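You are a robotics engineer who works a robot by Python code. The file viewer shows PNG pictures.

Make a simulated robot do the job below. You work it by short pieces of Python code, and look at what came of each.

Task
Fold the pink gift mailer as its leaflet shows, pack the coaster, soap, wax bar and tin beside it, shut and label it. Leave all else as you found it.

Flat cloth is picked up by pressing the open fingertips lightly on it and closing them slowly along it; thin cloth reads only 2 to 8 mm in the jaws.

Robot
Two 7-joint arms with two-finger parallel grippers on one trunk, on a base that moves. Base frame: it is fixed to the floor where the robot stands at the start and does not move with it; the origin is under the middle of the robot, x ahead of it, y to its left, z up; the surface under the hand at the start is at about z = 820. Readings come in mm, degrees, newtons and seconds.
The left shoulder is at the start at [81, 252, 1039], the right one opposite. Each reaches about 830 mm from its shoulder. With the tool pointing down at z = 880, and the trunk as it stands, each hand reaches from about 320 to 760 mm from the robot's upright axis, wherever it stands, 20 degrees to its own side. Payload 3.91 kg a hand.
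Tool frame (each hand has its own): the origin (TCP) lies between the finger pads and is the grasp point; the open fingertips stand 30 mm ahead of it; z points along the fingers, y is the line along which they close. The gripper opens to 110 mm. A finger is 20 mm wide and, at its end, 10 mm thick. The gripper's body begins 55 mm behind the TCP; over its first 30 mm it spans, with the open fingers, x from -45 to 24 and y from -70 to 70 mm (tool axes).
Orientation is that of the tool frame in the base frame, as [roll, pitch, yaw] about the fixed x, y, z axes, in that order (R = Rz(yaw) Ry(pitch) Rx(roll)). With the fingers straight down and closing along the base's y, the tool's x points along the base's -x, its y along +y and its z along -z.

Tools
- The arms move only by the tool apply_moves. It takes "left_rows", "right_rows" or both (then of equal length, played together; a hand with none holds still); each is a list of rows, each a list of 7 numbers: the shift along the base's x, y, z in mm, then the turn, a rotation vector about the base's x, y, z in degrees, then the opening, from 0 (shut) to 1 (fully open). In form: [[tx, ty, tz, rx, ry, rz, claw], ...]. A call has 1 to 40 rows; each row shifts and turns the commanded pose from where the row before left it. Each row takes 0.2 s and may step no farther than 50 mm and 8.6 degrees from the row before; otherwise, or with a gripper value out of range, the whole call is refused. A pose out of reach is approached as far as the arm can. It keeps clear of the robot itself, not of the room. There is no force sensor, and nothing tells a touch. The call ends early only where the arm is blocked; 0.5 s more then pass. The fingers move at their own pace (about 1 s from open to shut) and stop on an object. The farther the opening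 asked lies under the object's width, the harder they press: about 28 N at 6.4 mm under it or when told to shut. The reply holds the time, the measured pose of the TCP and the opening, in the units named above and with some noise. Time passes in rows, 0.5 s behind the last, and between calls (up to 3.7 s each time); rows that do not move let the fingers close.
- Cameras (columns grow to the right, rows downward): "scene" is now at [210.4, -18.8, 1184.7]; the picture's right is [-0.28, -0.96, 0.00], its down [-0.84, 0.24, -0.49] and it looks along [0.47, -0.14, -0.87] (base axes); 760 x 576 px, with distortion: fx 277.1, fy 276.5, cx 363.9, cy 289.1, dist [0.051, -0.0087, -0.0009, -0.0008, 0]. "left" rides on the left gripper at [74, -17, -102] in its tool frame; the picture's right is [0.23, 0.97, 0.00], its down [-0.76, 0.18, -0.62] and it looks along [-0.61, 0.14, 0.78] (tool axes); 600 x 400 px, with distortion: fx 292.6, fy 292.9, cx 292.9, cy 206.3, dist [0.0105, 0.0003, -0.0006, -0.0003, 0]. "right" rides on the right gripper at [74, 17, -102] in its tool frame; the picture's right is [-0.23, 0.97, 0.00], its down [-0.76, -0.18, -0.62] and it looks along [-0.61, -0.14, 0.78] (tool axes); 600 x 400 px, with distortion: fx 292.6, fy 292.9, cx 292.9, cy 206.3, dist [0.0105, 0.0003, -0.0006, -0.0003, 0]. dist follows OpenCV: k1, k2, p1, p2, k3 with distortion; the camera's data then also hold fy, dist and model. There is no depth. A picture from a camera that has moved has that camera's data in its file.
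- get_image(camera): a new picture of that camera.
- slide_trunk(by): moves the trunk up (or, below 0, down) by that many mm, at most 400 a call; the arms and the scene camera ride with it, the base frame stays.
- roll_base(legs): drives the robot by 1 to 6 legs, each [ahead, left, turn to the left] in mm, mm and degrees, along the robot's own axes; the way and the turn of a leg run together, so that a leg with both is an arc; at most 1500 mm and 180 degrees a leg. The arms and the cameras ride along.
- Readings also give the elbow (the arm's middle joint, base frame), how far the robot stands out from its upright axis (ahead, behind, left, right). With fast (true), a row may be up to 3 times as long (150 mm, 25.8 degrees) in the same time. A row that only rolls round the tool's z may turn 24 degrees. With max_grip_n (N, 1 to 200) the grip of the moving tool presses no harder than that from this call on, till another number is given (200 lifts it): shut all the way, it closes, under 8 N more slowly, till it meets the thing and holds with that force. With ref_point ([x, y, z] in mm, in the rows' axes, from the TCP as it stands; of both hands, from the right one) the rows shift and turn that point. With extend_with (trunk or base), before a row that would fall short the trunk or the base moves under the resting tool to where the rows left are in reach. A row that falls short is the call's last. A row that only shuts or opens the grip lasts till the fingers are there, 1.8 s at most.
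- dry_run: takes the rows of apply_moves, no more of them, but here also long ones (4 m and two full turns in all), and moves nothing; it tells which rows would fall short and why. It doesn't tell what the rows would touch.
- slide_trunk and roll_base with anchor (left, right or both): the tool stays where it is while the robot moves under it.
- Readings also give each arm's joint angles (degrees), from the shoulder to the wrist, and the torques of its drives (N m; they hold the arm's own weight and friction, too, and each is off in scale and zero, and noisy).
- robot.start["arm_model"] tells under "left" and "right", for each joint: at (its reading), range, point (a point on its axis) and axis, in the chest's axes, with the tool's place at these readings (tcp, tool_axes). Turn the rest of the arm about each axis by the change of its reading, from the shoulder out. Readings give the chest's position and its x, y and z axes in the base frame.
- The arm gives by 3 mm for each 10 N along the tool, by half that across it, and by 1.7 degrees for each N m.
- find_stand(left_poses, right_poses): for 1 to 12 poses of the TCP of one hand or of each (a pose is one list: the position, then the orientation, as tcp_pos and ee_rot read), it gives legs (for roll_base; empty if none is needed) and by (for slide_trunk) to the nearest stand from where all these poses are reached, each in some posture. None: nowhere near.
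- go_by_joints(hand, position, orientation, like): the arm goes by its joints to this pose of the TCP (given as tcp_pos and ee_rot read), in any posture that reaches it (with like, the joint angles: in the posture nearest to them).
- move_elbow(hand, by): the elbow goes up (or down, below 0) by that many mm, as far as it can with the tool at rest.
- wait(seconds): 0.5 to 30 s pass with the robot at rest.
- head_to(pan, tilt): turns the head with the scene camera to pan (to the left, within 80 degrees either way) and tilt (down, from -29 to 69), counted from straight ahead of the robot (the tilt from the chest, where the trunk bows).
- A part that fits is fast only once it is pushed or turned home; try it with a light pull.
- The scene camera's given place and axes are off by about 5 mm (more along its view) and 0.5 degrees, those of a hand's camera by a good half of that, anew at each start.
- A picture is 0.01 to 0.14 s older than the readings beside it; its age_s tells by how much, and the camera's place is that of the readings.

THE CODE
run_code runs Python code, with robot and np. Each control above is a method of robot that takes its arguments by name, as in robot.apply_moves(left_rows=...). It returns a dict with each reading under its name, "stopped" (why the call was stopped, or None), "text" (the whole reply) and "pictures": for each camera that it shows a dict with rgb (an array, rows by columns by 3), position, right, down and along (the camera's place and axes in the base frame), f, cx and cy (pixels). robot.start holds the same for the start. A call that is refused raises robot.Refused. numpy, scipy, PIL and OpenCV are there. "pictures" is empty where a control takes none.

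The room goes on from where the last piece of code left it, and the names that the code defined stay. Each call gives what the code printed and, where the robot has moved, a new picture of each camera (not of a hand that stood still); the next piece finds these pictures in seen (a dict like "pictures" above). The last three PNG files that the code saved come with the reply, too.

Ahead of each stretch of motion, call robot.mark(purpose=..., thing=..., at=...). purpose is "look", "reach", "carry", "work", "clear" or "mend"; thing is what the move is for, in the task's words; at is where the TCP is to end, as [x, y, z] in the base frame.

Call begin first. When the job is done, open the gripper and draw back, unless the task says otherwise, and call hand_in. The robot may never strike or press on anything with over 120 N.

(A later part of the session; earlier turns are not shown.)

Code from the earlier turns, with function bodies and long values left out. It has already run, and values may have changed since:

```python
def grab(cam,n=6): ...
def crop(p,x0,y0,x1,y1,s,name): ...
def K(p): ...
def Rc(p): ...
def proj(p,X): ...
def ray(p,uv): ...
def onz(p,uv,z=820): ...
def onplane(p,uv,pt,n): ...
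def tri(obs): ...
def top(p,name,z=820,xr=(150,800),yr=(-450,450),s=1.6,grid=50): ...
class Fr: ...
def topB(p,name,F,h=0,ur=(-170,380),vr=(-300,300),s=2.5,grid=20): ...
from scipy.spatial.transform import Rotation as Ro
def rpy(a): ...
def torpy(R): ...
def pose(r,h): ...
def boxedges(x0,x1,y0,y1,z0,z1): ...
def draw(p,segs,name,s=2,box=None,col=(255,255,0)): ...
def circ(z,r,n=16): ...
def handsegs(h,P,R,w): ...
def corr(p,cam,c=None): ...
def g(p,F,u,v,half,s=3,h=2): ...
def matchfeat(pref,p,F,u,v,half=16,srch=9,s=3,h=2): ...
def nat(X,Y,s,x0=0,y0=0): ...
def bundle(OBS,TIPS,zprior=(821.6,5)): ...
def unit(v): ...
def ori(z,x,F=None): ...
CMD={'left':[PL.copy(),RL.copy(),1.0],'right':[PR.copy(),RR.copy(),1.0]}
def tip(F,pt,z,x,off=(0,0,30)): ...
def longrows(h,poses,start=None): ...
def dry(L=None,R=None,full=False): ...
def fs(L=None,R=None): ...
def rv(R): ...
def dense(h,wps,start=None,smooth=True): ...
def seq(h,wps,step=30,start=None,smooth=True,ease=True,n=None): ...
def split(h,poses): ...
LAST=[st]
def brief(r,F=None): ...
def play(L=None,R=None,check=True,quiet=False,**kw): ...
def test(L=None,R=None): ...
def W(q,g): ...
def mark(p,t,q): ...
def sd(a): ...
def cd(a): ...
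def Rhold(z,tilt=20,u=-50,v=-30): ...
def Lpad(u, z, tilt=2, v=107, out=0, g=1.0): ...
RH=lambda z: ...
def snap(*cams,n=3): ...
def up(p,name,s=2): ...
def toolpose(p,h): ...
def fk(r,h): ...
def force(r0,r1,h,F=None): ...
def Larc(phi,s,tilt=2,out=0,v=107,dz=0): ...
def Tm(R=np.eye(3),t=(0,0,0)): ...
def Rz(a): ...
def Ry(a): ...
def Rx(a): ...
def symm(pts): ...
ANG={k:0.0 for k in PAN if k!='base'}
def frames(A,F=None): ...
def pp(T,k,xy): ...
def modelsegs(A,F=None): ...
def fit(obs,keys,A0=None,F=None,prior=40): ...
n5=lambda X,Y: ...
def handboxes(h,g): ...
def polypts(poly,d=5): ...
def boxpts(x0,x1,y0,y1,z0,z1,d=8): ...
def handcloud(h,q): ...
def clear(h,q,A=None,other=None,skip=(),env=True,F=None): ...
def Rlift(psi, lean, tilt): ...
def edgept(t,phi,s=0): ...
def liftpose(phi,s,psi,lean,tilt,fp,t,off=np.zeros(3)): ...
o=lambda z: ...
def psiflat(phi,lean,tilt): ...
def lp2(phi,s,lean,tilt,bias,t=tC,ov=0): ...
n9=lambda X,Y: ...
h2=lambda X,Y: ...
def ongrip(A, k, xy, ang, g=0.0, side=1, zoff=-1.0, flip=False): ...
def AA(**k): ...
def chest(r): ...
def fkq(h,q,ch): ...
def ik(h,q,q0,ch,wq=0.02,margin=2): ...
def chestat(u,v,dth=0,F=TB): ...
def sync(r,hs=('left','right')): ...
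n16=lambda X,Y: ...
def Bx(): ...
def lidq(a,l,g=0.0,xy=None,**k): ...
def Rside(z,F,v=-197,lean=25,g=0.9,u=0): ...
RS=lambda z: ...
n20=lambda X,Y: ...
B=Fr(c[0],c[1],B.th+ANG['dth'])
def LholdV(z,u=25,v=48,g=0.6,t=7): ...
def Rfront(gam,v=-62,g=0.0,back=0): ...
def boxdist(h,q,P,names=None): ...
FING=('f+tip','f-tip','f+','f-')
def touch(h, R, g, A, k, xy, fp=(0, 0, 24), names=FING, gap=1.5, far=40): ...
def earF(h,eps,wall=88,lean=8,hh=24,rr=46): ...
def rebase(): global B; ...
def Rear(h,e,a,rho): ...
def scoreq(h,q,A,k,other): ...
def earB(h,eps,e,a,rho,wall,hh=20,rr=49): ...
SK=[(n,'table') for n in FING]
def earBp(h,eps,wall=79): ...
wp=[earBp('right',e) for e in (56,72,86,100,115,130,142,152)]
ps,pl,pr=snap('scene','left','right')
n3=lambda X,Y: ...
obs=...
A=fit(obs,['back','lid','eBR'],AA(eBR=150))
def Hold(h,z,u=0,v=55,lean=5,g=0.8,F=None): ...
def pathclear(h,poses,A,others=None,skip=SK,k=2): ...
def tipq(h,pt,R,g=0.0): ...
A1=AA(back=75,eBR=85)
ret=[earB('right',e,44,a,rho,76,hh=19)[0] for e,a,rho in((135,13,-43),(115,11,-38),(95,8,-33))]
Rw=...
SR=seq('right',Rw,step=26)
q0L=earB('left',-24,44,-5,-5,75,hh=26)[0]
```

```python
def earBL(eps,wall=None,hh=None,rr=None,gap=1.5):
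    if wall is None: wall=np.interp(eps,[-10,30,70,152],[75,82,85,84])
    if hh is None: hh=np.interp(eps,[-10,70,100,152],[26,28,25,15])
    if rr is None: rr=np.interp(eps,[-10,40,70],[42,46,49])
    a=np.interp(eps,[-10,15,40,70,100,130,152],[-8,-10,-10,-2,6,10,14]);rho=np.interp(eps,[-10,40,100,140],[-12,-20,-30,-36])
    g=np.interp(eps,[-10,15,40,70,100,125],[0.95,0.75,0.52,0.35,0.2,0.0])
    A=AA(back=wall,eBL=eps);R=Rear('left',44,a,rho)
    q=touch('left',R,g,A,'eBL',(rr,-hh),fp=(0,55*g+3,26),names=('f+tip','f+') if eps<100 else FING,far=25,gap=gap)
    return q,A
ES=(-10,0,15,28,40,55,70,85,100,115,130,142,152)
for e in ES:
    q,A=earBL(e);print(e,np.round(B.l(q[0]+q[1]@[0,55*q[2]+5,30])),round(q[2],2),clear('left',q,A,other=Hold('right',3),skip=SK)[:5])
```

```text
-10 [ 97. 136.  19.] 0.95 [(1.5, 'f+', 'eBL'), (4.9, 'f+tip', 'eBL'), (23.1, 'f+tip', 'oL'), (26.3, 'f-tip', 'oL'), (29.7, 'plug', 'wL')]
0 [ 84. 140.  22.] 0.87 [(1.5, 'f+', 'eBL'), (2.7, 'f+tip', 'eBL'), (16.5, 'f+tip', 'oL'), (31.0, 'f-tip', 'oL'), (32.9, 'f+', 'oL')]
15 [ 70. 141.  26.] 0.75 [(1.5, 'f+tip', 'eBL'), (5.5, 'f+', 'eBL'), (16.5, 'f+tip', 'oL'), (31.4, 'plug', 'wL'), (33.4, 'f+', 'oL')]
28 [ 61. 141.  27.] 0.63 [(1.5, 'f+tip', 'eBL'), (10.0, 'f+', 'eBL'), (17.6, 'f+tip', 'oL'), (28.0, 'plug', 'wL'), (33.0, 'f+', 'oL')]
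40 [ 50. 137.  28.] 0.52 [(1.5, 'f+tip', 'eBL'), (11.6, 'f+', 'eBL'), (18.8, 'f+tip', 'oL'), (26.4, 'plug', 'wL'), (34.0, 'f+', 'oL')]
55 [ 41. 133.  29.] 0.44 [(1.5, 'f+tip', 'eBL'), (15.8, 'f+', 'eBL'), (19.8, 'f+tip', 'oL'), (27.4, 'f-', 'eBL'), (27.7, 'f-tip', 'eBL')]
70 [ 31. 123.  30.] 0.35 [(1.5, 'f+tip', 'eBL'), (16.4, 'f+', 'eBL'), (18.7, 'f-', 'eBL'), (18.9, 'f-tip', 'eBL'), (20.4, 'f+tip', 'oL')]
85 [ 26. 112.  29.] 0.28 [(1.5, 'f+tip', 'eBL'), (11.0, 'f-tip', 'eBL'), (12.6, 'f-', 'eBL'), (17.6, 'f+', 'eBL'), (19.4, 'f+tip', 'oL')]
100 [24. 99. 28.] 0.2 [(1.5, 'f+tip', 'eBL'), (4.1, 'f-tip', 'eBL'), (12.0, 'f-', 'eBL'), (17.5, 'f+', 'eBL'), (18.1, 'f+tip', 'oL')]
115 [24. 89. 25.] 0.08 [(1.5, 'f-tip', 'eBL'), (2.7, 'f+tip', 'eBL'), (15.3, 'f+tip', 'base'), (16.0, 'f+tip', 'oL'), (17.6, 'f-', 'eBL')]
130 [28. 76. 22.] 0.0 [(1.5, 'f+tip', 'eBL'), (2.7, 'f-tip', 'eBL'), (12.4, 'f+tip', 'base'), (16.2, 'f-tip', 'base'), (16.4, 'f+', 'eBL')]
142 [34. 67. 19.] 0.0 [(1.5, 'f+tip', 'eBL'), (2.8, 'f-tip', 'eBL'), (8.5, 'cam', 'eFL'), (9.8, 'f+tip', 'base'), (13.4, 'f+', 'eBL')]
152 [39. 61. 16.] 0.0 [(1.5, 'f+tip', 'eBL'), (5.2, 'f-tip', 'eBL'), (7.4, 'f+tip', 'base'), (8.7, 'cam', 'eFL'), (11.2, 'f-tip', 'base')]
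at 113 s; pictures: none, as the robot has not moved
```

```python
def shift(q,d,F=None,g=None): return (q[0]+(F or B).R@np.array(d,float),q[1],q[2] if g is None else g)
def along(q,d,g=None): return (q[0]+q[1][:,2]*d,q[1],q[2] if g is None else g)
def slerpR(Ra,Rb,t): return Ro.from_rotvec(Ro.from_matrix(Rb@Ra.T).as_rotvec()*t).as_matrix()@Ra
qpre=shift(earBL(-10)[0],(6,0,0),g=1.0)
L0=tuple(CMD['left']);Re=qpre[1]
Lw=[shift(L0,(0,0,16)),tipq('left',(22,75,38),slerpR(L0[1],Re,0.18),0.62),tipq('left',(26,140,55),slerpR(L0[1],Re,0.55),0.72),
    tipq('left',(42,178,58),slerpR(L0[1],Re,0.9),0.95),along(qpre,-28),qpre]
SLs=seq('left',Lw,step=30)
SL=[L0]*7+SLs
n=max(len(SL),len(SR));print(len(SL),len(SR))
SL=SL+[SL[-1]]*(n-len(SL));SR2=SR+[SR[-1]]*(n-len(SR))
pathclear('left',SL,A1,SR2,k=3)
test(L=SL,R=SR2)
```

```text
26 21
0 [22. 27. -5.] 0.6 [(-3.9, 'f+tip', 'base'), (-3.6, 'f-tip', 'base'), (17.0, 'f+', 'base')]
1 [22. 27. -5.] 0.6 [(-3.9, 'f+tip', 'base'), (-3.6, 'f-tip', 'base'), (17.0, 'f+', 'base')]
2 [22. 27. -5.] 0.6 [(-3.9, 'f+tip', 'base'), (-3.6, 'f-tip', 'base'), (17.0, 'f+', 'base')]
3 [22. 27. -5.] 0.6 [(-3.9, 'f+tip', 'base'), (-3.6, 'f-tip', 'base'), (17.0, 'f+', 'base')]
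4 [22. 27. -5.] 0.6 [(-3.9, 'f+tip', 'base'), (-3.6, 'f-tip', 'base'), (17.0, 'f+', 'base')]
5 [22. 27. -5.] 0.6 [(-3.9, 'f+tip', 'base'), (-3.6, 'f-tip', 'base'), (17.0, 'f+', 'base')]
6 [22. 27. -5.] 0.6 [(-3.9, 'f+tip', 'base'), (-3.6, 'f-tip', 'base'), (17.0, 'f+', 'base')]
7 [22. 27.  6.] 0.6 [(3.3, 'f-tip', 'base'), (3.4, 'f+tip', 'base'), (27.9, 'f+', 'base')]
8 [22. 30. 19.] 0.6 [(15.0, 'f+tip', 'base'), (16.6, 'f-tip', 'base'), (30.7, 'f+tip', 'oL')]
9 [22. 48. 30.] 0.61 [(24.0, 'f+tip', 'base'), (25.3, 'f+tip', 'oL'), (28.3, 'f-tip', 'base')]
10 [22. 70. 37.] 0.62 [(29.2, 'f+tip', 'oL'), (30.4, 'f+tip', 'base'), (32.3, 'f+tip', 'eBL')]
11 [22. 85. 41.] 0.63 [(31.7, 'f+tip', 'eBL'), (31.9, 'f+tip', 'oL'), (34.6, 'f+tip', 'back')]
12 [23. 97. 45.] 0.65 [(30.8, 'f+tip', 'eBL'), (34.4, 'f+tip', 'oL'), (38.5, 'f+tip', 'back')]
13 [ 23. 109.  49.] 0.67 [(29.7, 'f+tip', 'eBL'), (36.3, 'f+tip', 'oL'), (37.8, 'f+', 'eBL')]
14 [ 23. 120.  52.] 0.68 [(28.3, 'f+tip', 'eBL'), (35.7, 'f+', 'eBL'), (37.8, 'f+tip', 'oL')]
15 [ 24. 130.  54.] 0.7 [(26.1, 'f+tip', 'eBL'), (33.5, 'f+', 'eBL'), (38.7, 'f+tip', 'oL')]
16 [ 26. 139.  55.] 0.72 [(23.1, 'f+tip', 'eBL'), (31.6, 'f+', 'eBL'), (38.9, 'f+tip', 'oL')]
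17 [ 28. 149.  56.] 0.76 [(18.5, 'f+tip', 'eBL'), (30.9, 'f+', 'eBL'), (38.3, 'f+tip', 'sL')]
18 [ 32. 159.  56.] 0.8 [(17.1, 'f+tip', 'eBL'), (33.3, 'f+', 'eBL'), (38.6, 'f+tip', 'iL')]
19 [ 35. 168.  57.] 0.84 [(18.8, 'f+tip', 'eBL'), (36.4, 'f+', 'eBL'), (40.4, 'f+tip', 'iL')]
20 [ 38. 175.  57.] 0.89 [(19.8, 'f+tip', 'eBL'), (38.4, 'f+', 'eBL'), (42.5, 'f+tip', 'iL')]
21 [ 41. 178.  58.] 0.93 [(18.1, 'f+tip', 'eBL'), (38.0, 'f+', 'eBL'), (40.1, 'f+', 'label')]
22 [ 44. 174.  57.] 0.96 [(10.3, 'f+tip', 'eBL'), (31.3, 'f+', 'eBL'), (33.7, 'f+', 'label')]
23 [ 49. 157.  48.] 1.0 [(9.4, 'f+tip', 'eBL'), (14.0, 'f+', 'eBL'), (23.9, 'f+', 'label')]
24 [ 48. 144.  35.] 1.0 [(10.2, 'f+', 'eBL'), (11.4, 'f+tip', 'eBL'), (23.0, 'f+', 'label')]
25 [ 46. 136.  27.] 1.0 [(9.7, 'f+', 'eBL'), (12.7, 'f+tip', 'eBL'), (25.0, 'plug', 'wL')]
26 every row is in reach
at 113 s; pictures: scene
```

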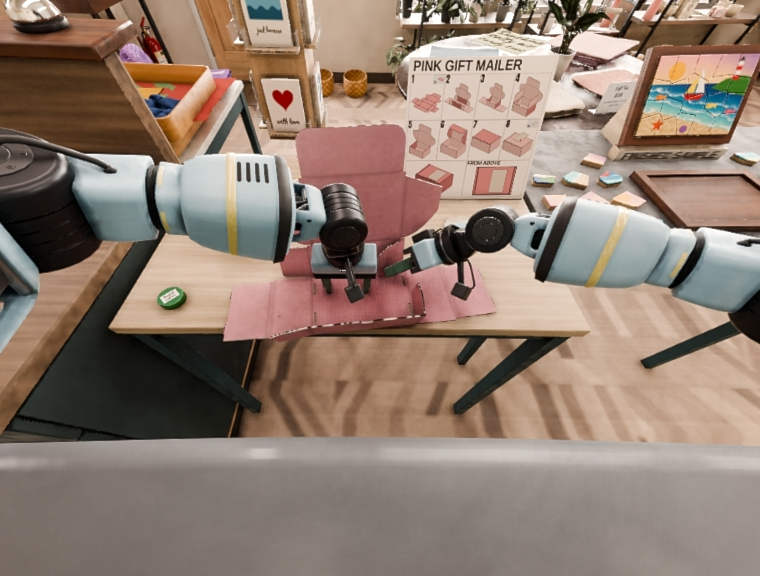

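```python
mark('clear','back-right ear of the mailer',SR2[6])
r=play(R=SR2[:7])
ps,pl,pr=snap('scene','left','right')
A=AA(back=75,lid=2.2,eBR=85)
draw(ps,modelsegs(A),'s.png',4,(200,110,520,360))
draw(pr,modelsegs(A),'r.png',2)
```

```text
left tipB [24.  27.2  3. ] err [ 1.8 -0.1  7.9] rot [-0.  -0.3  0.4] w 66.9 q [116.6, 14.2, -109.0, 89.7, 83.4, -69.5, 78.0] tq [9.93, -2.23, 2.92, 0.65, 0.12, 1.37, 0.05]
right tipB [  15.  -125.8   46.4] err [-1.1 -1.7 -0.7] rot [ 0.1 -0.2 -0.1] w 0.1 q [102.4, 45.4, -90.0, 93.5, 111.5, -53.0, -27.7] tq [17.77, 2.34, 9.22, 1.34, 0.31, 0.52, -0.06]
t 114.5 stopped None chest [-56.2, -179.7, 1154.2] base [-98.9, -185.1, 8.3]
at 114 s; pictures: scene, right, s.png, r.png
```

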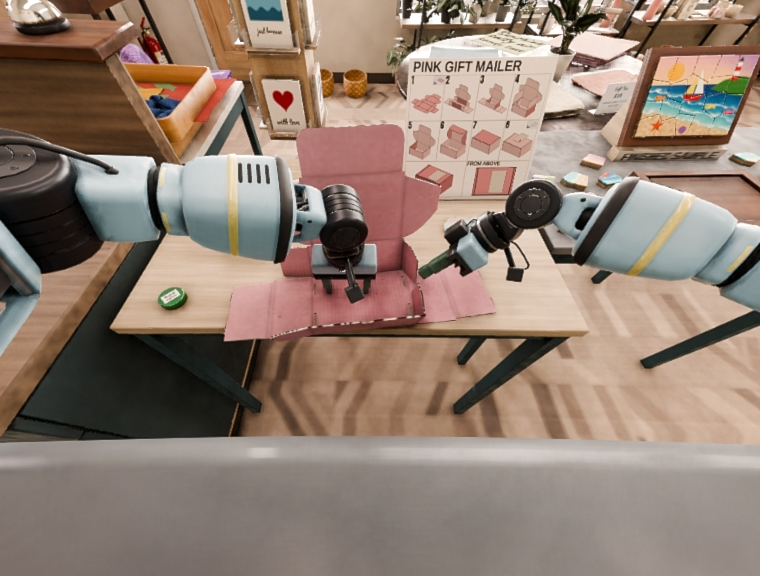

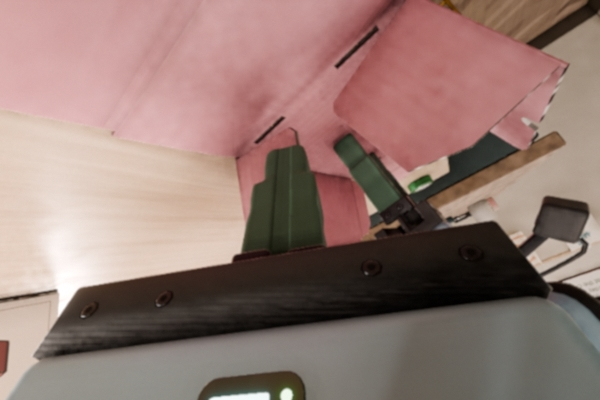

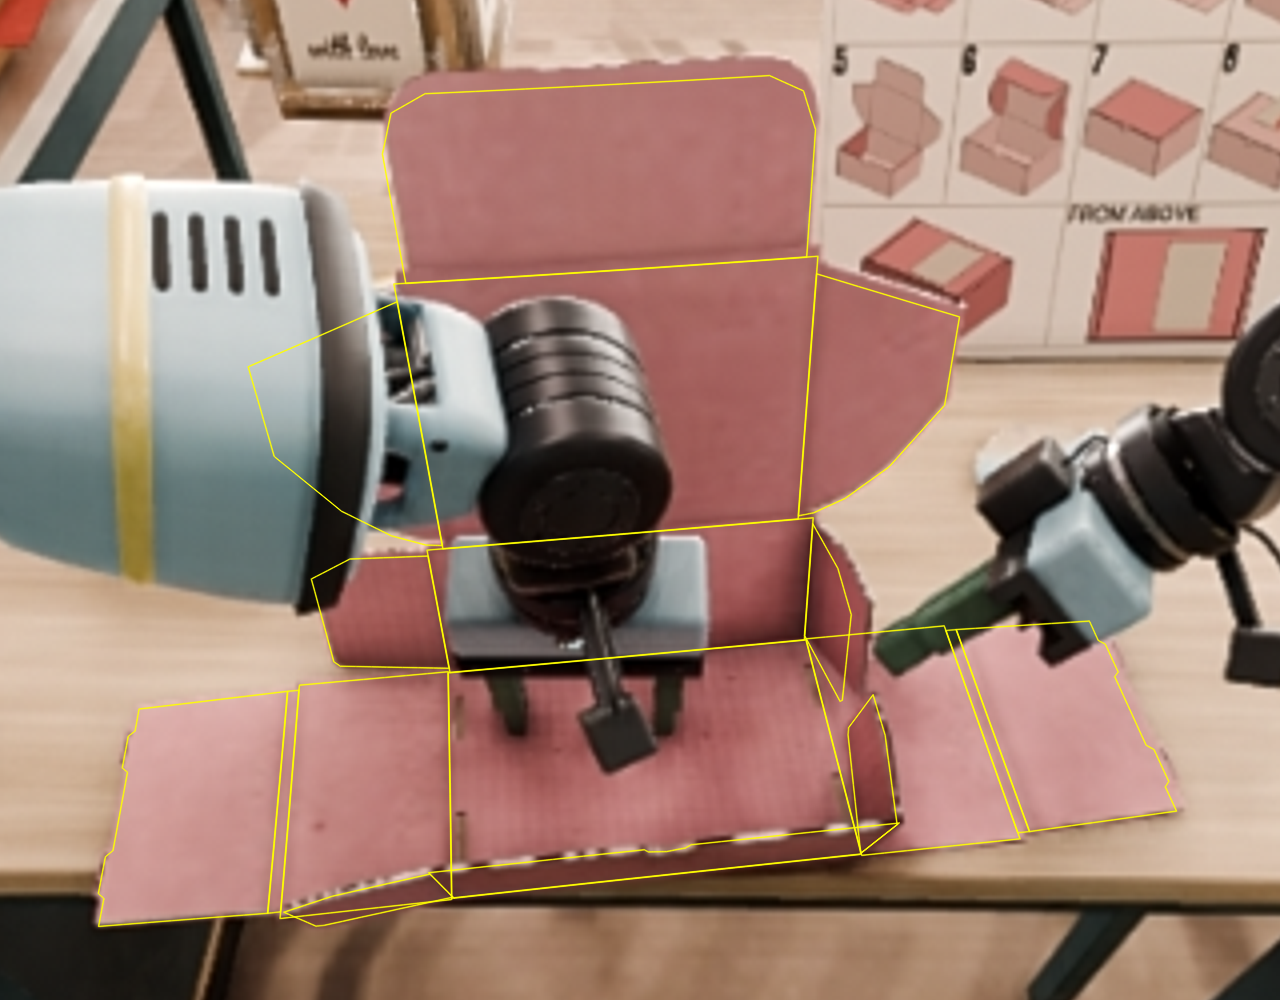

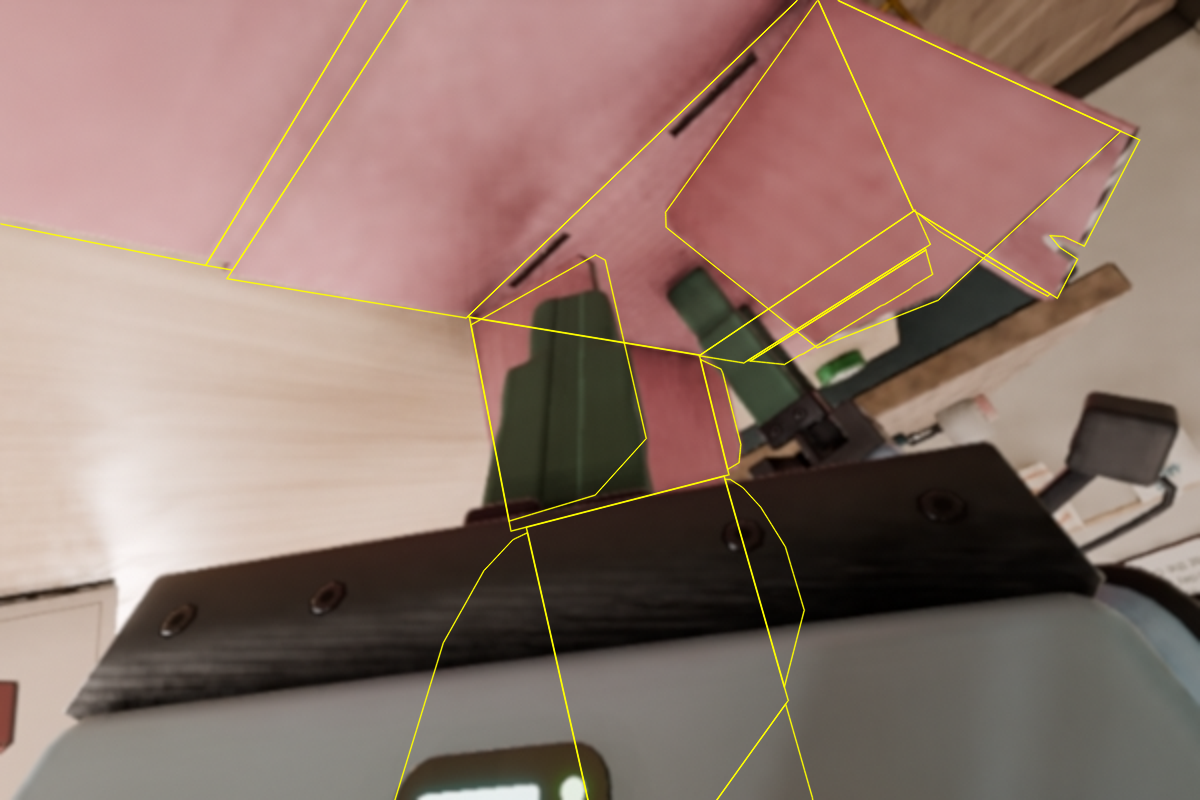

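```python
n4=lambda X,Y: nat(X,Y,4,200,110)
obs=[(ps,'wR',(69,101),n4(968,305)),(ps,'back',(78.5,-100),n4(813,518)),(ps,'lid',(133,-92),n4(820,248)),(ps,'eBR',(64,60),n4(872,606)),(pr,'eBR',(64,6),h2(592,262)),(pr,'eBR',(61,3),h2(583,257))]
A=fit(obs,['back','lid','eBR'],AA(eBR=75))
draw(ps,modelsegs(A),'s.png',8,(370,220,460,330))
crop(ps,370,220,460,330,8,'s2.png')
crop(pr,200,80,400,240,5,'r.png')
```

```text
{'back': 73.5, 'lid': 1.8, 'eBR': 79.5} res [[-3.2, 1.7], [-0.3, -0.7], [-1.5, 0.7], [-2.5, 0.3], [-0.2, 0.2], [-0.2, -0.2]]
at 114 s; pictures: s.png, s2.png, r.png
```

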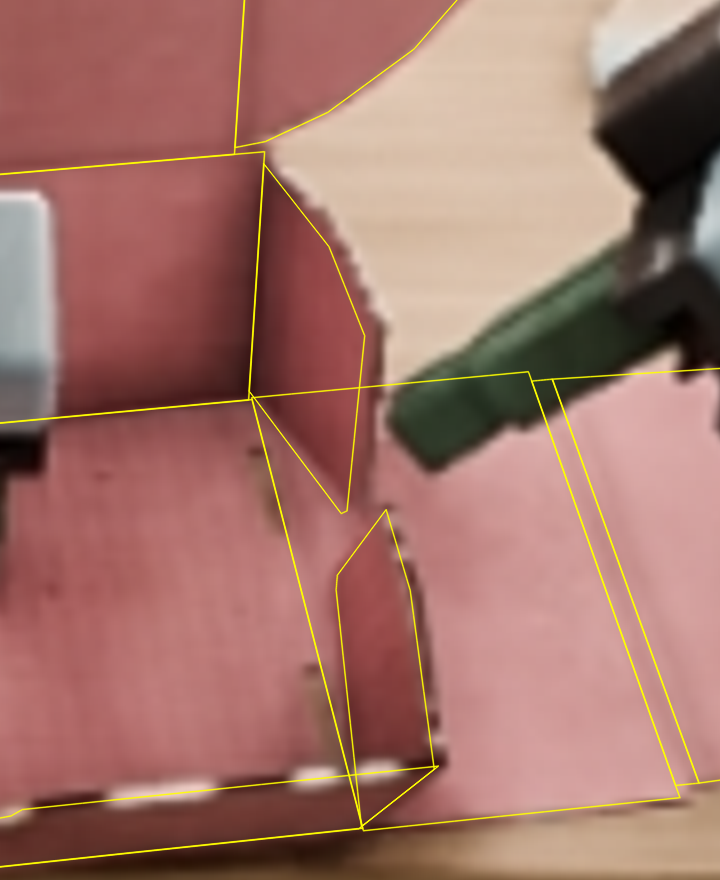

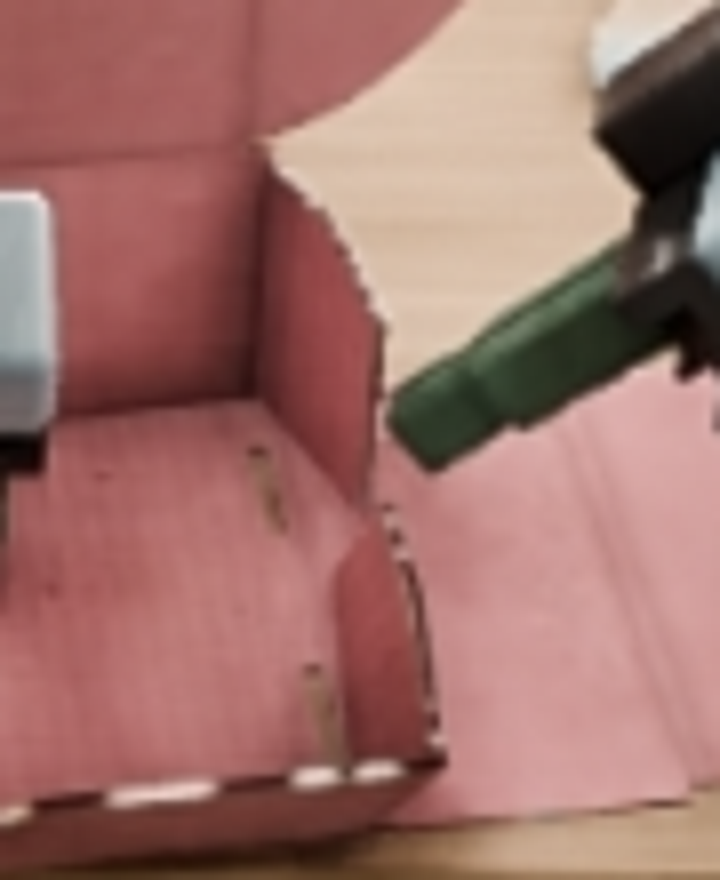

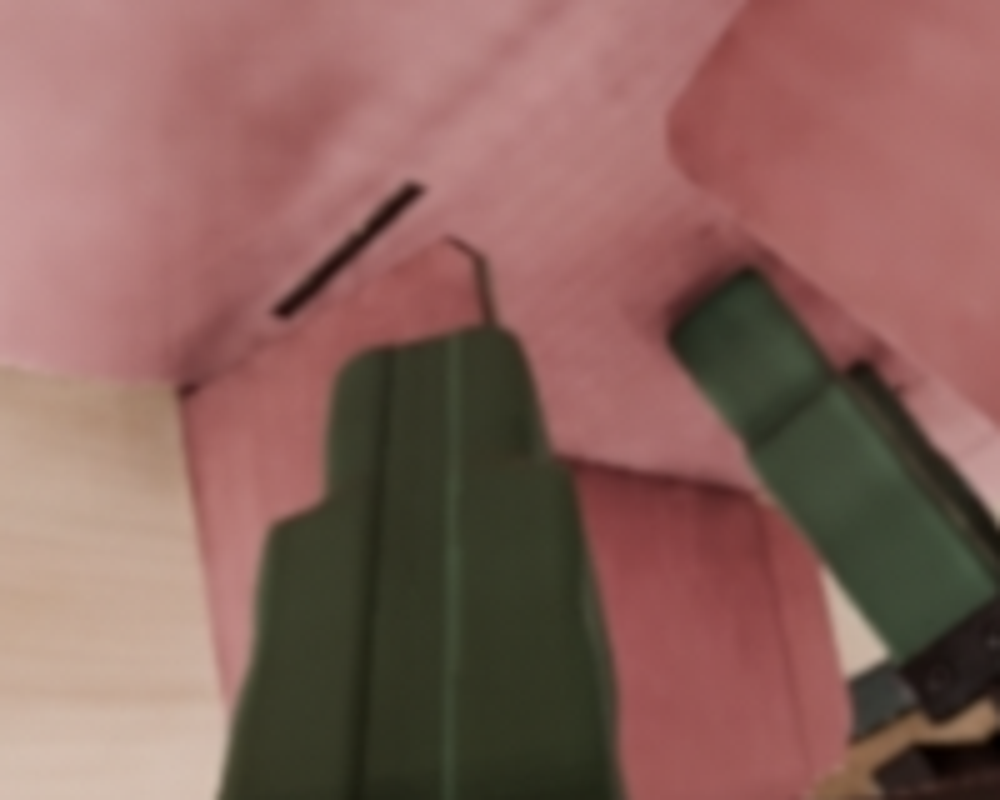

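```python
ANG.update(back=73.5,lid=2.0,eBR=78.0)
mark('reach','back-left ear of the mailer (right hand holds the floor)',SL[-1])
r0=LAST[0]
r=play(L=SL[7:],R=SR2[7:])
ps,pl,pr=snap('scene','left','right')
draw(ps,modelsegs(ANG),'s.png',4,(200,110,520,360))
draw(pl,modelsegs(ANG),'l.png',2)
draw(pr,modelsegs(ANG),'r.png',2)
```

```text
left tipB [ 48.3 136.3  24.9] err [ 2.5  0.4 -2.4] rot [-0.2  0.2 -0.1] w 109.1 q [100.3, 48.4, -92.8, 89.1, 124.2, -50.7, -58.1] tq [17.88, 2.32, 8.7, 2.21, 0.59, 0.36, 0.11]
right tipB [ -0.  -44.8   3.8] err [-0.   1.1  8.5] rot [-0.1 -0.   0. ] w 88.0 q [113.2, 18.5, -104.3, 89.1, 90.0, -70.4, -26.4] tq [11.89, 1.3, 2.81, -1.62, -0.85, 0.51, -0.13]
t 118.8 stopped None chest [-56.3, -180.0, 1154.1] base [-98.9, -185.1, 8.3]
at 119 s; pictures: scene, right, left, s.png, l.png, r.png
```

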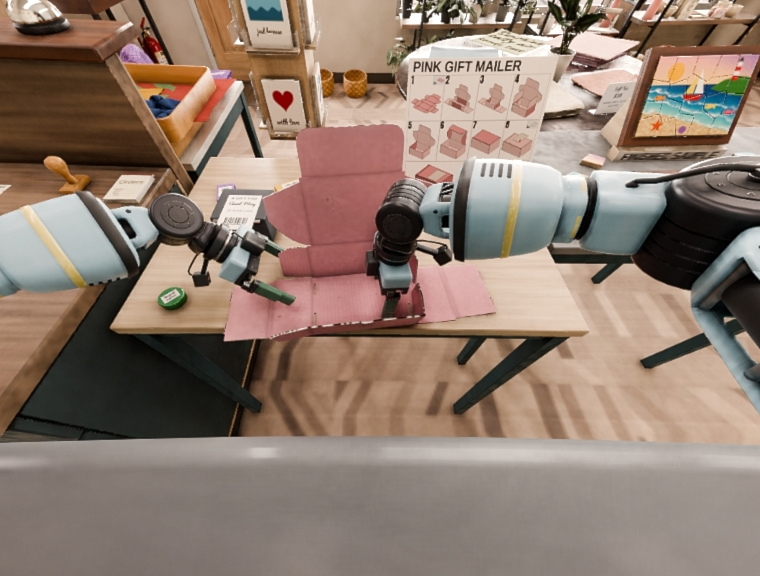

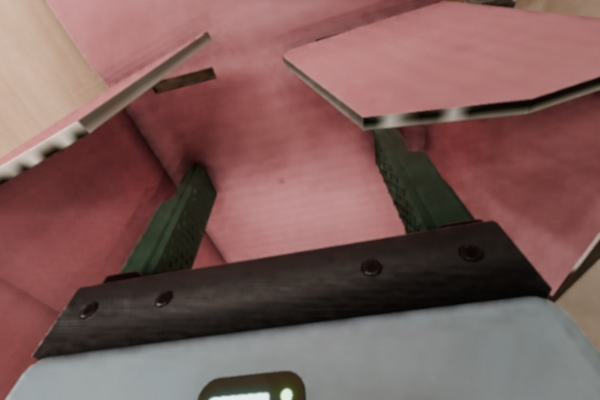

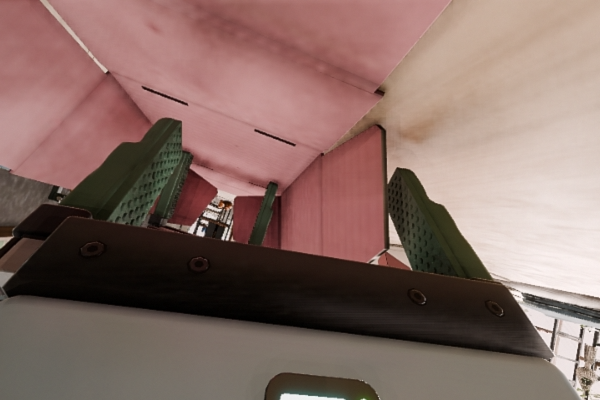

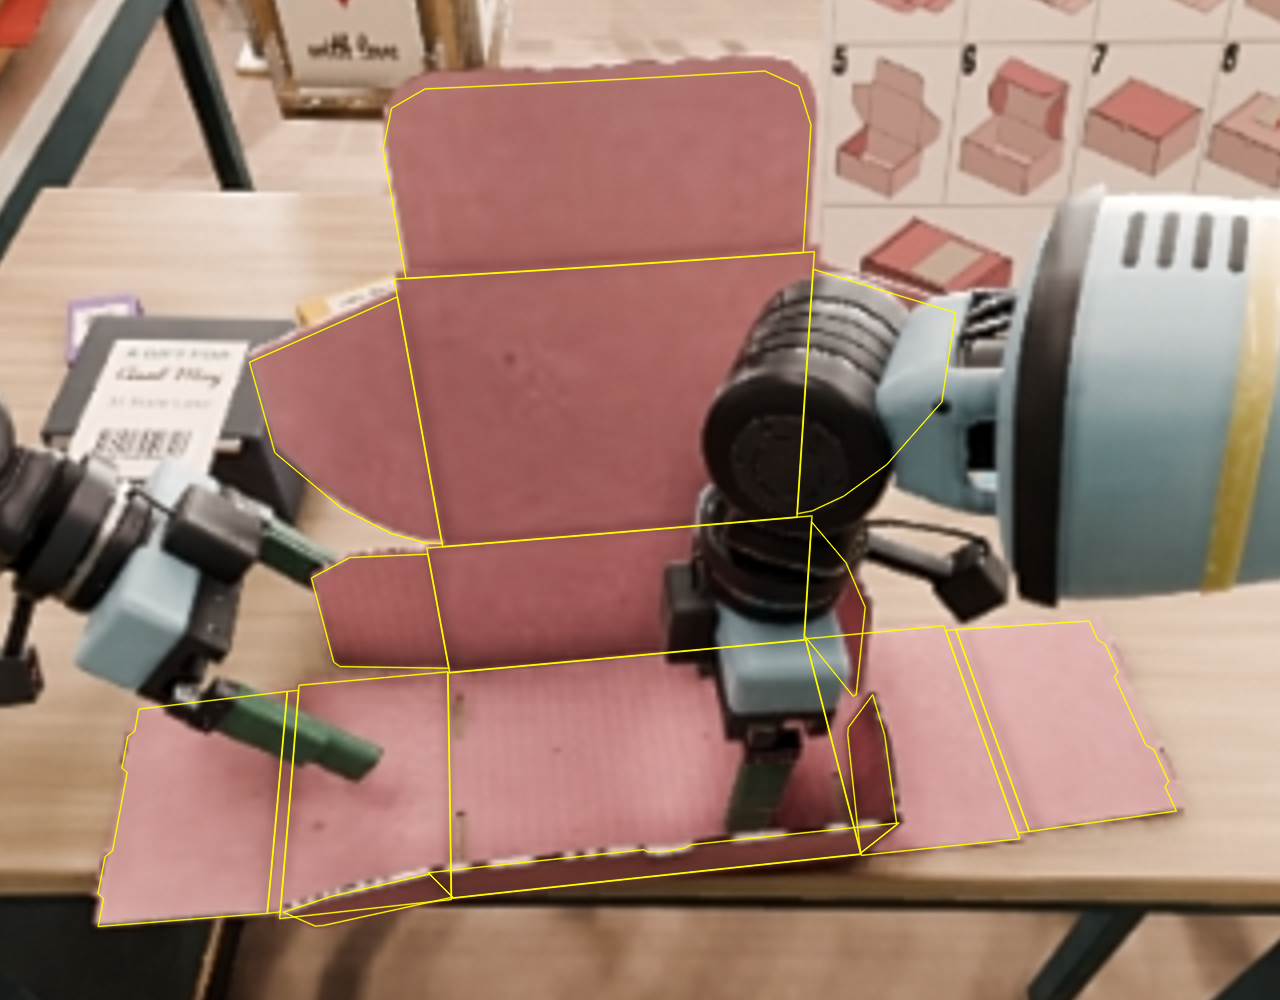

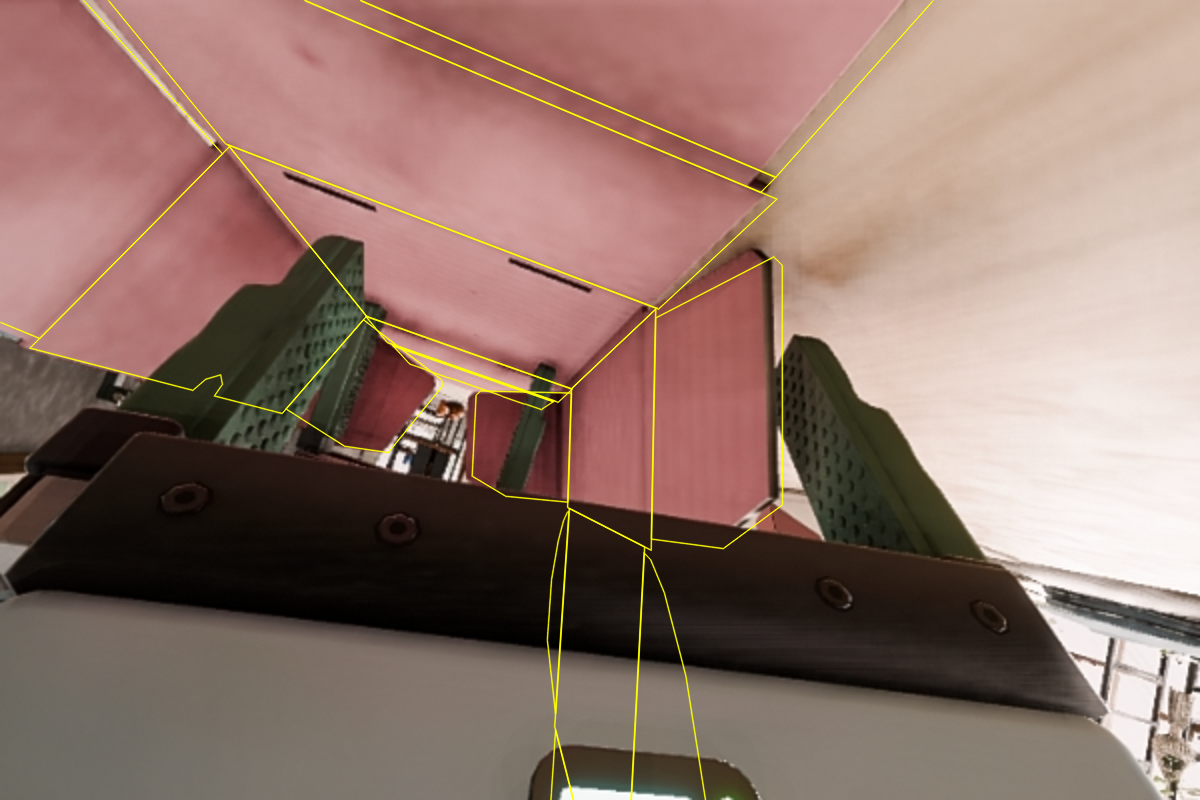

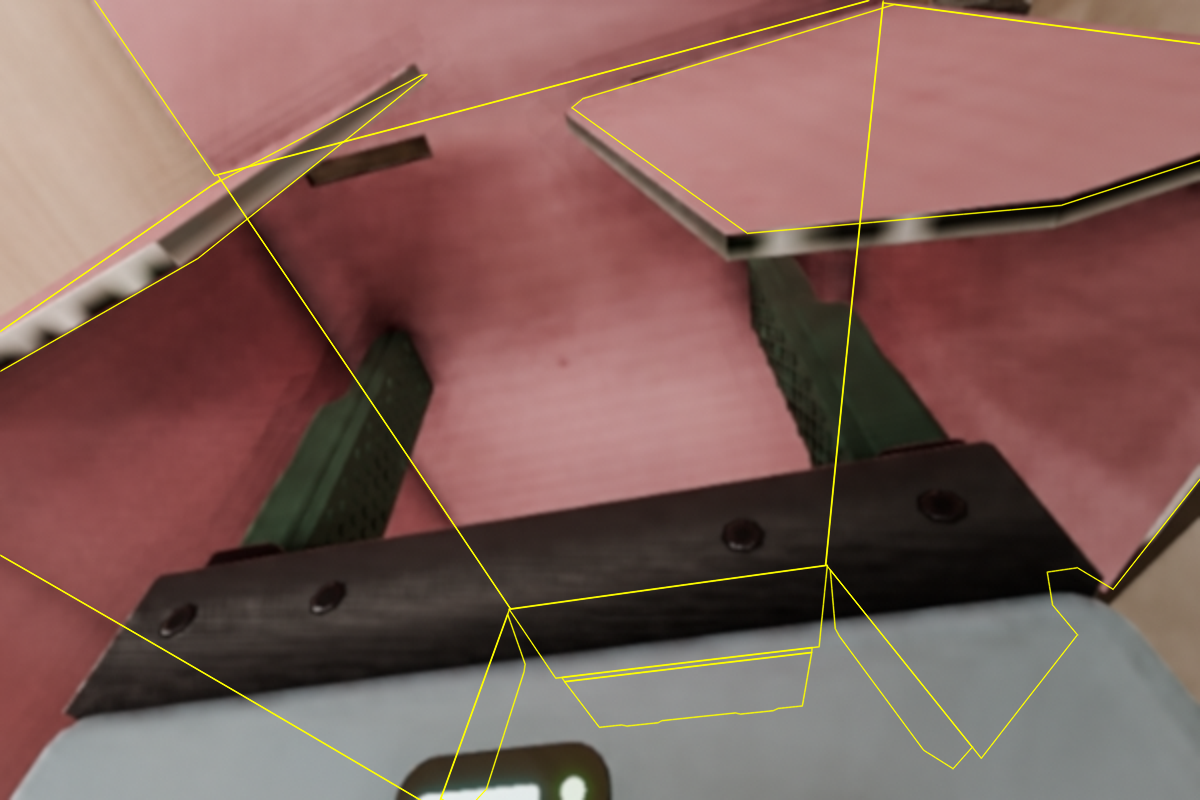

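```python
wp=[earBL(e)[0] for e in (-10,0,15,28,40,55,70)]
mark('work','back-left ear of the mailer',wp[-1])
r0=LAST[0]
r=play(L=seq('left',wp,step=14))
print(force(r0,r,'left'))
ps,pl,pr=snap('scene','left','right')
A=AA(back=84,eBL=70)
draw(ps,modelsegs(A),'s.png',4,(200,110,520,360))
draw(pl,modelsegs(A),'l.png',2)
```

```text
left tipB [  9.3 116.9  37.2] err [ 0.7  0.1 -0.1] rot [-0.2  0.1  0.1] w 38.7 q [103.8, 52.3, -97.9, 103.4, 115.4, -39.6, -28.2] tq [15.79, 0.92, 8.68, 3.01, 0.49, 0.62, 0.06]
right tipB [ -0.  -44.8   3.8] err [-0.   1.1  8.5] rot [-0.1 -0.   0. ] w 88.0 q [113.2, 18.5, -104.3, 89.1, 89.9, -70.4, -26.4] tq [11.7, 1.34, 2.89, -2.0, -0.85, 0.53, -0.16]
t 121.5 stopped None chest [-56.2, -179.9, 1154.1] base [-98.9, -185.1, 8.3]
[ 0.5 -4.4 -3.6]
at 122 s; pictures: scene, left, s.png, l.png
```

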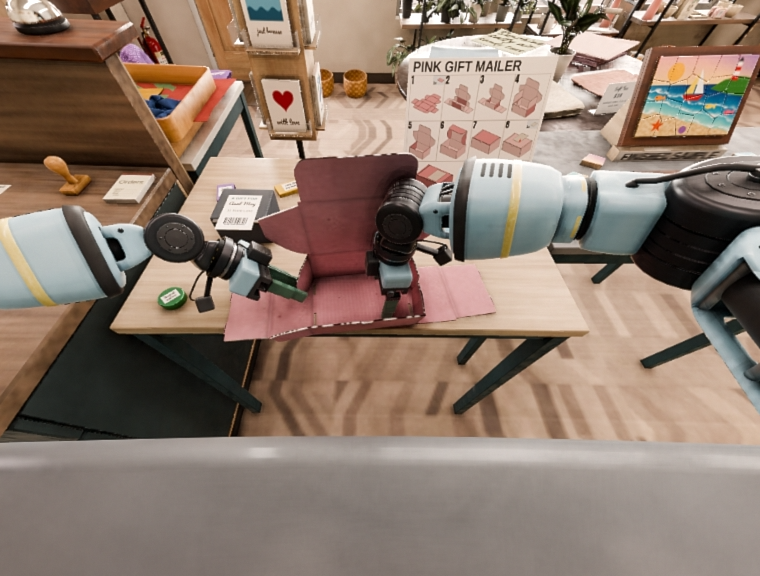

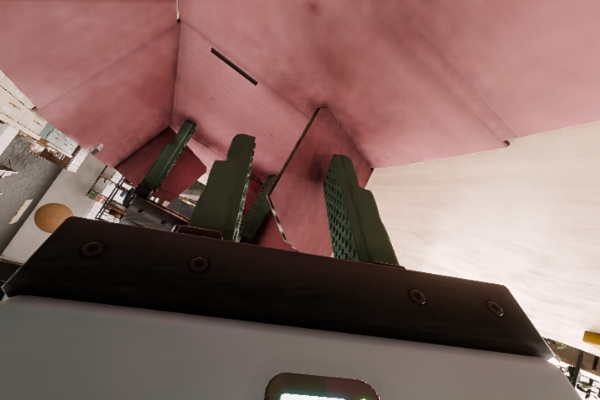

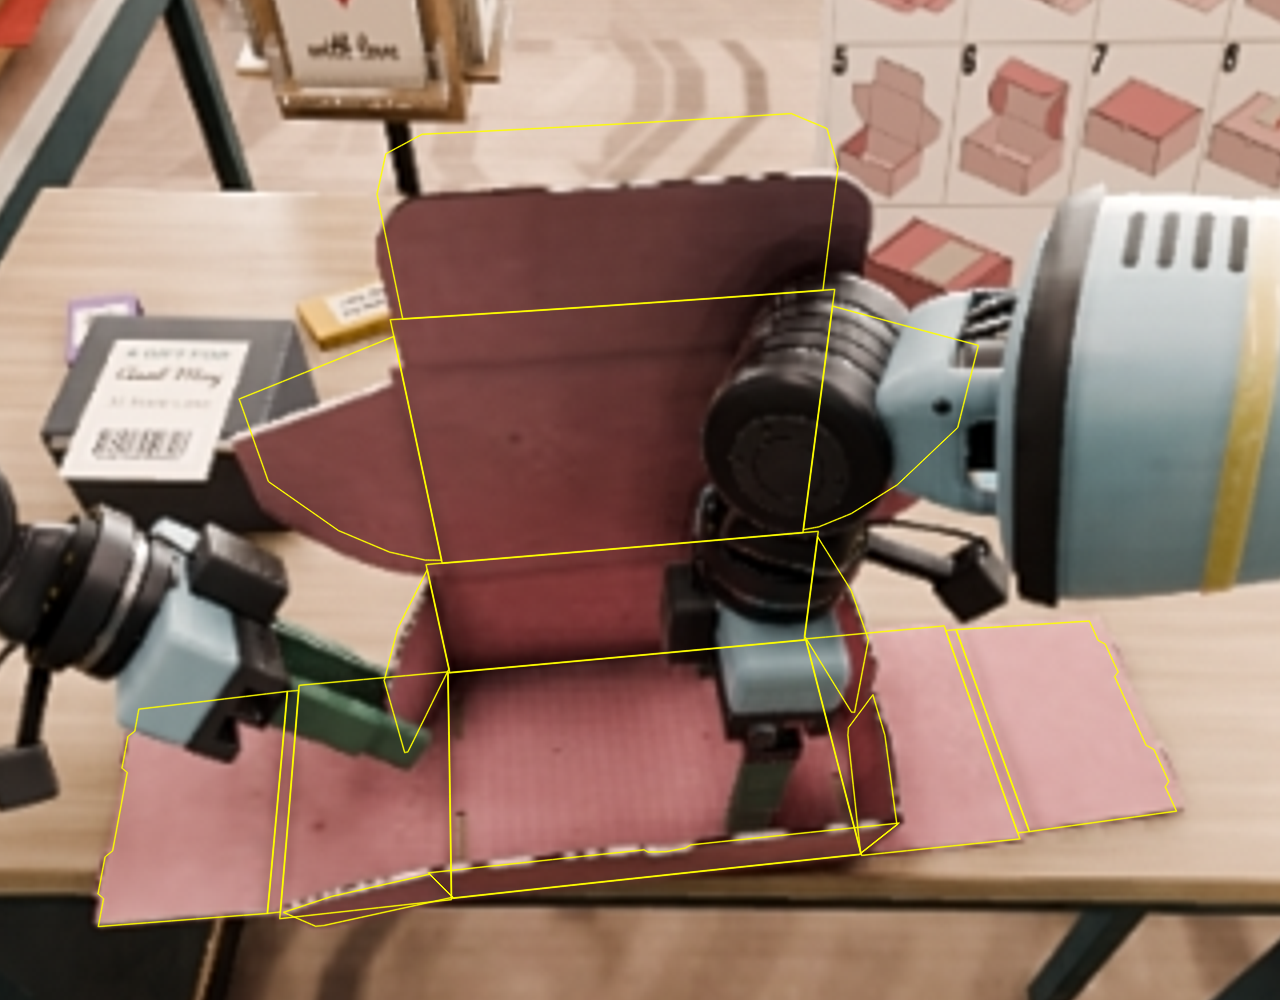

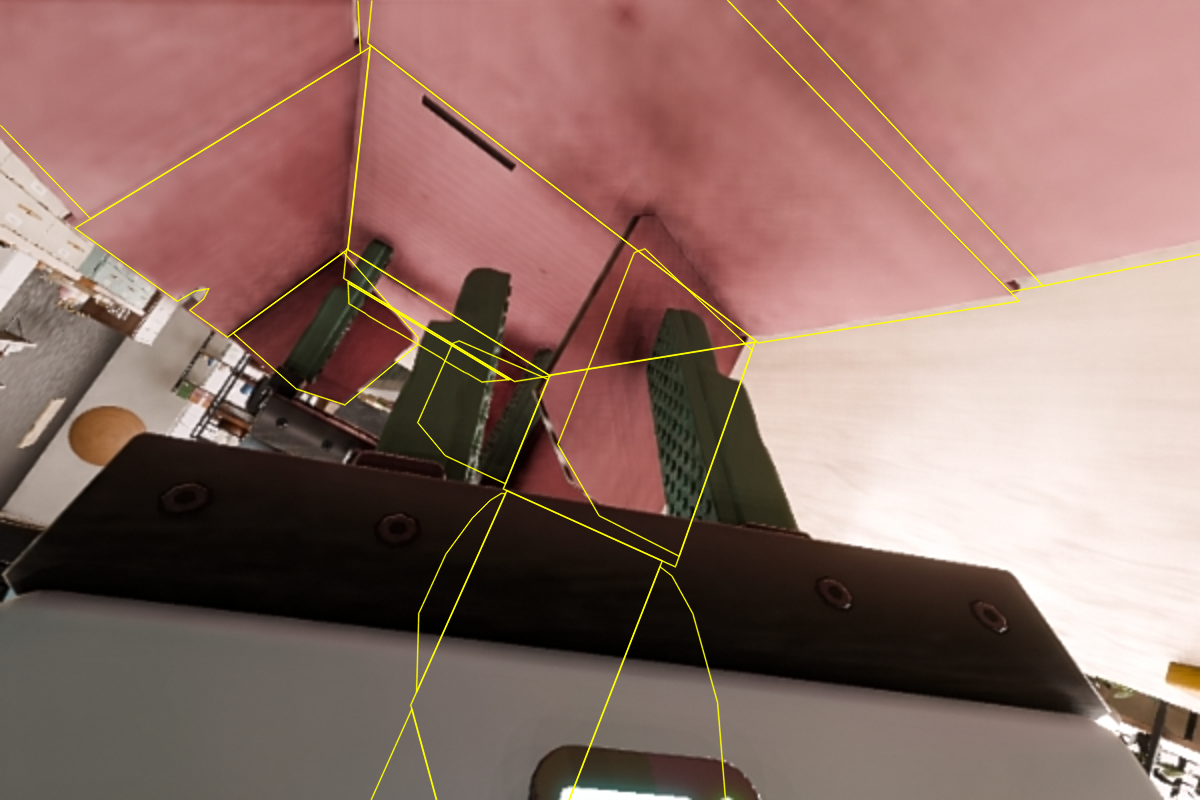

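```python
obs=[(ps,'wL',(69,-101),n4(232,438)),(ps,'back',(78.5,100),n4(426,576)),(ps,'lid',(133,92),n4(392,368)),(pl,'eBL',(64,-6),h2(635,218)),(pl,'eBL',(61,-3),h2(650,214)),(pl,'eBL',(64,-60),h2(535,393)),(pl,'eBL',(41,-72.5),h2(575,483))]
A=fit(obs,['back','lid','eBL'],AA(back=90,eBL=70))
draw(pl,modelsegs(A),'l.png',4,(220,60,420,280))
print(clear('right',Hold('right',3),A,skip=SK+['base'])[:6])
```

```text
{'back': 92.5, 'lid': 1.8, 'eBL': 72.5} res [[0.2, 0.4], [-0.1, 1.2], [-0.8, -0.3], [1.3, 2.3], [-0.5, 3.8], [0.8, 0.2], [-2.0, -2.7]]
[(-4.1, 'body', 'lid'), (-3.8, 'rail', 'lid'), (-3.5, 'wrist', 'tuck'), (0.9, 'wrist', 'lid'), (1.4, 'wrist', 'wR'), (5.0, 'f-', 'lid')]
at 122 s; pictures: l.png
```

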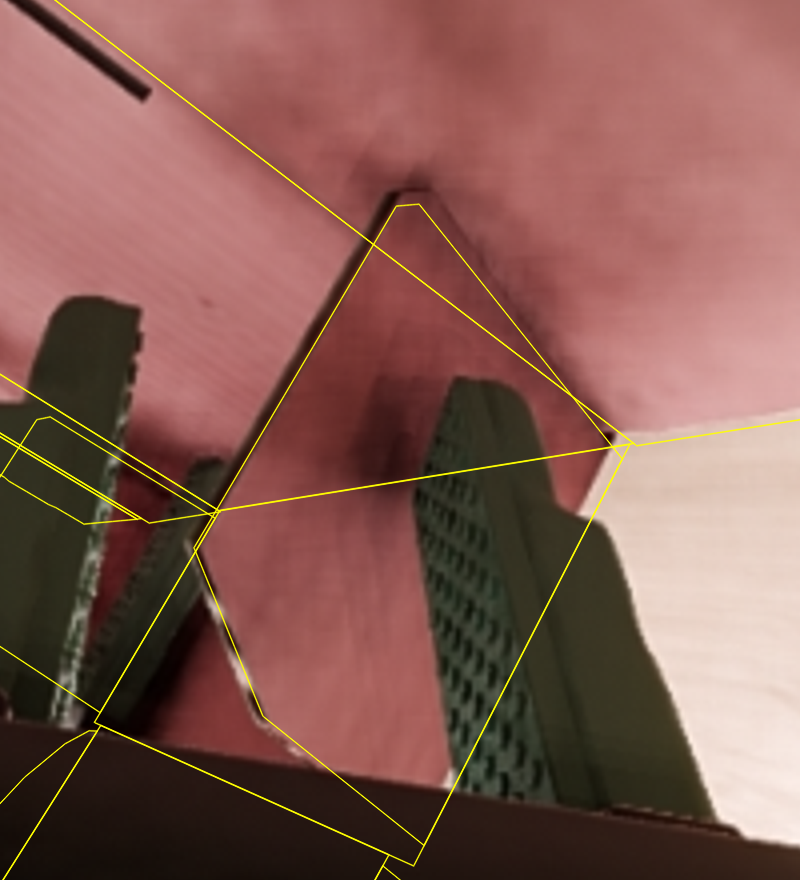

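```python
def earBL2(eps,wall,hh,rr=48,gap=1.2):
    a=np.interp(eps,[70,100,130,160],[-2,5,9,13]);rho=np.interp(eps,[70,100,140],[-25,-28,-30])
    g=np.interp(eps,[70,100,125],[0.35,0.2,0.0])
    A=AA(back=wall,eBL=eps);R=Rear('left',44,a,rho)
    return touch('left',R,g,A,'eBL',(rr,-hh),fp=(0,55*g+3,26),names=('f+tip','f+') if eps<100 else FING,far=25,gap=gap),A
tab=((78,85,32),(88,85,33.5),(100,85,33.5),(115,85,31),(130,84,26),(142,83,22),(152,82,19),(161,82,17))
wp=[]
for e,w,hh in tab:
    q,A=earBL2(e,w,hh);wp.append(q);print(e,np.round(B.l(q[0]+q[1]@[0,55*q[2]+5,30])),round(q[2],2),clear('left',q,A,other=Hold('right',3),skip=SK)[:5])
r0=LAST[0]
mark('work','back-left ear of the mailer',wp[-1])
r=play(L=seq('left',wp,step=14))
print(force(r0,r,'left'))
ps,pl,pr=snap('scene','left','right')
A=AA(back=82,eBL=158)
draw(ps,modelsegs(A),'s.png',4,(200,110,520,360))
draw(pl,modelsegs(A),'l.png',2)
```

```text
78 [ 29. 116.  34.] 0.31 [(1.2, 'f+tip', 'eBL'), (14.0, 'f-tip', 'eBL'), (14.4, 'f-', 'eBL'), (16.3, 'f+', 'eBL'), (24.4, 'f+tip', 'oL')]
88 [ 27. 109.  36.] 0.26 [(1.2, 'f+tip', 'eBL'), (9.0, 'f-tip', 'eBL'), (12.1, 'f-', 'eBL'), (17.3, 'f+', 'eBL'), (26.1, 'f+tip', 'oL')]
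100 [ 25. 100.  36.] 0.2 [(1.2, 'f+tip', 'eBL'), (3.8, 'f-tip', 'eBL'), (13.6, 'f-', 'eBL'), (18.5, 'f+', 'eBL'), (26.2, 'f+tip', 'oL')]
115 [26. 88. 33.] 0.08 [(1.2, 'f-tip', 'eBL'), (2.0, 'f+tip', 'eBL'), (17.6, 'f-', 'eBL'), (18.2, 'neck', 'wL'), (18.3, 'f+', 'eBL')]
130 [30. 76. 29.] 0.0 [(1.2, 'f+tip', 'eBL'), (3.1, 'f-tip', 'eBL'), (13.3, 'neck', 'wL'), (15.8, 'f+', 'eBL'), (18.6, 'f-', 'eBL')]
142 [36. 67. 25.] 0.0 [(1.2, 'f+tip', 'eBL'), (2.4, 'f-tip', 'eBL'), (9.9, 'neck', 'wL'), (11.4, 'f+', 'eBL'), (15.1, 'f+tip', 'base')]
152 [41. 62. 22.] 0.0 [(1.2, 'f+tip', 'eBL'), (5.7, 'f-tip', 'eBL'), (9.4, 'neck', 'wL'), (10.5, 'f+', 'eBL'), (12.2, 'f+tip', 'base')]
161 [47. 57. 19.] 0.0 [(1.2, 'f+tip', 'eBL'), (4.5, 'neck', 'wL'), (5.9, 'f-tip', 'eBL'), (7.6, 'f+', 'eBL'), (9.5, 'f+tip', 'base')]
left tipB [43.2 54.9 18.9] err [ 0.1  0.9 -1.8] rot [-0.4 -0.2 -0.3] w 0.0 q [110.0, 41.5, -108.8, 101.5, 94.7, -23.3, 11.5] tq [16.44, 0.56, 9.12, 1.16, 0.21, 0.71, 0.03]
right tipB [  0.7 -45.2   2. ] err [0.7 0.6 6.7] rot [ 0.1 -0.  -0.3] w 88.0 q [113.4, 18.6, -104.1, 89.2, 90.0, -70.5, -26.2] tq [11.47, 0.89, 2.49, -0.17, -0.46, 0.05, -0.18]
t 123.8 stopped None chest [-56.6, -180.6, 1153.0] base [-98.9, -185.1, 8.3]
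[ 4.2 -1.9 -2.3]
at 124 s; pictures: scene, left, s.png, l.png
```

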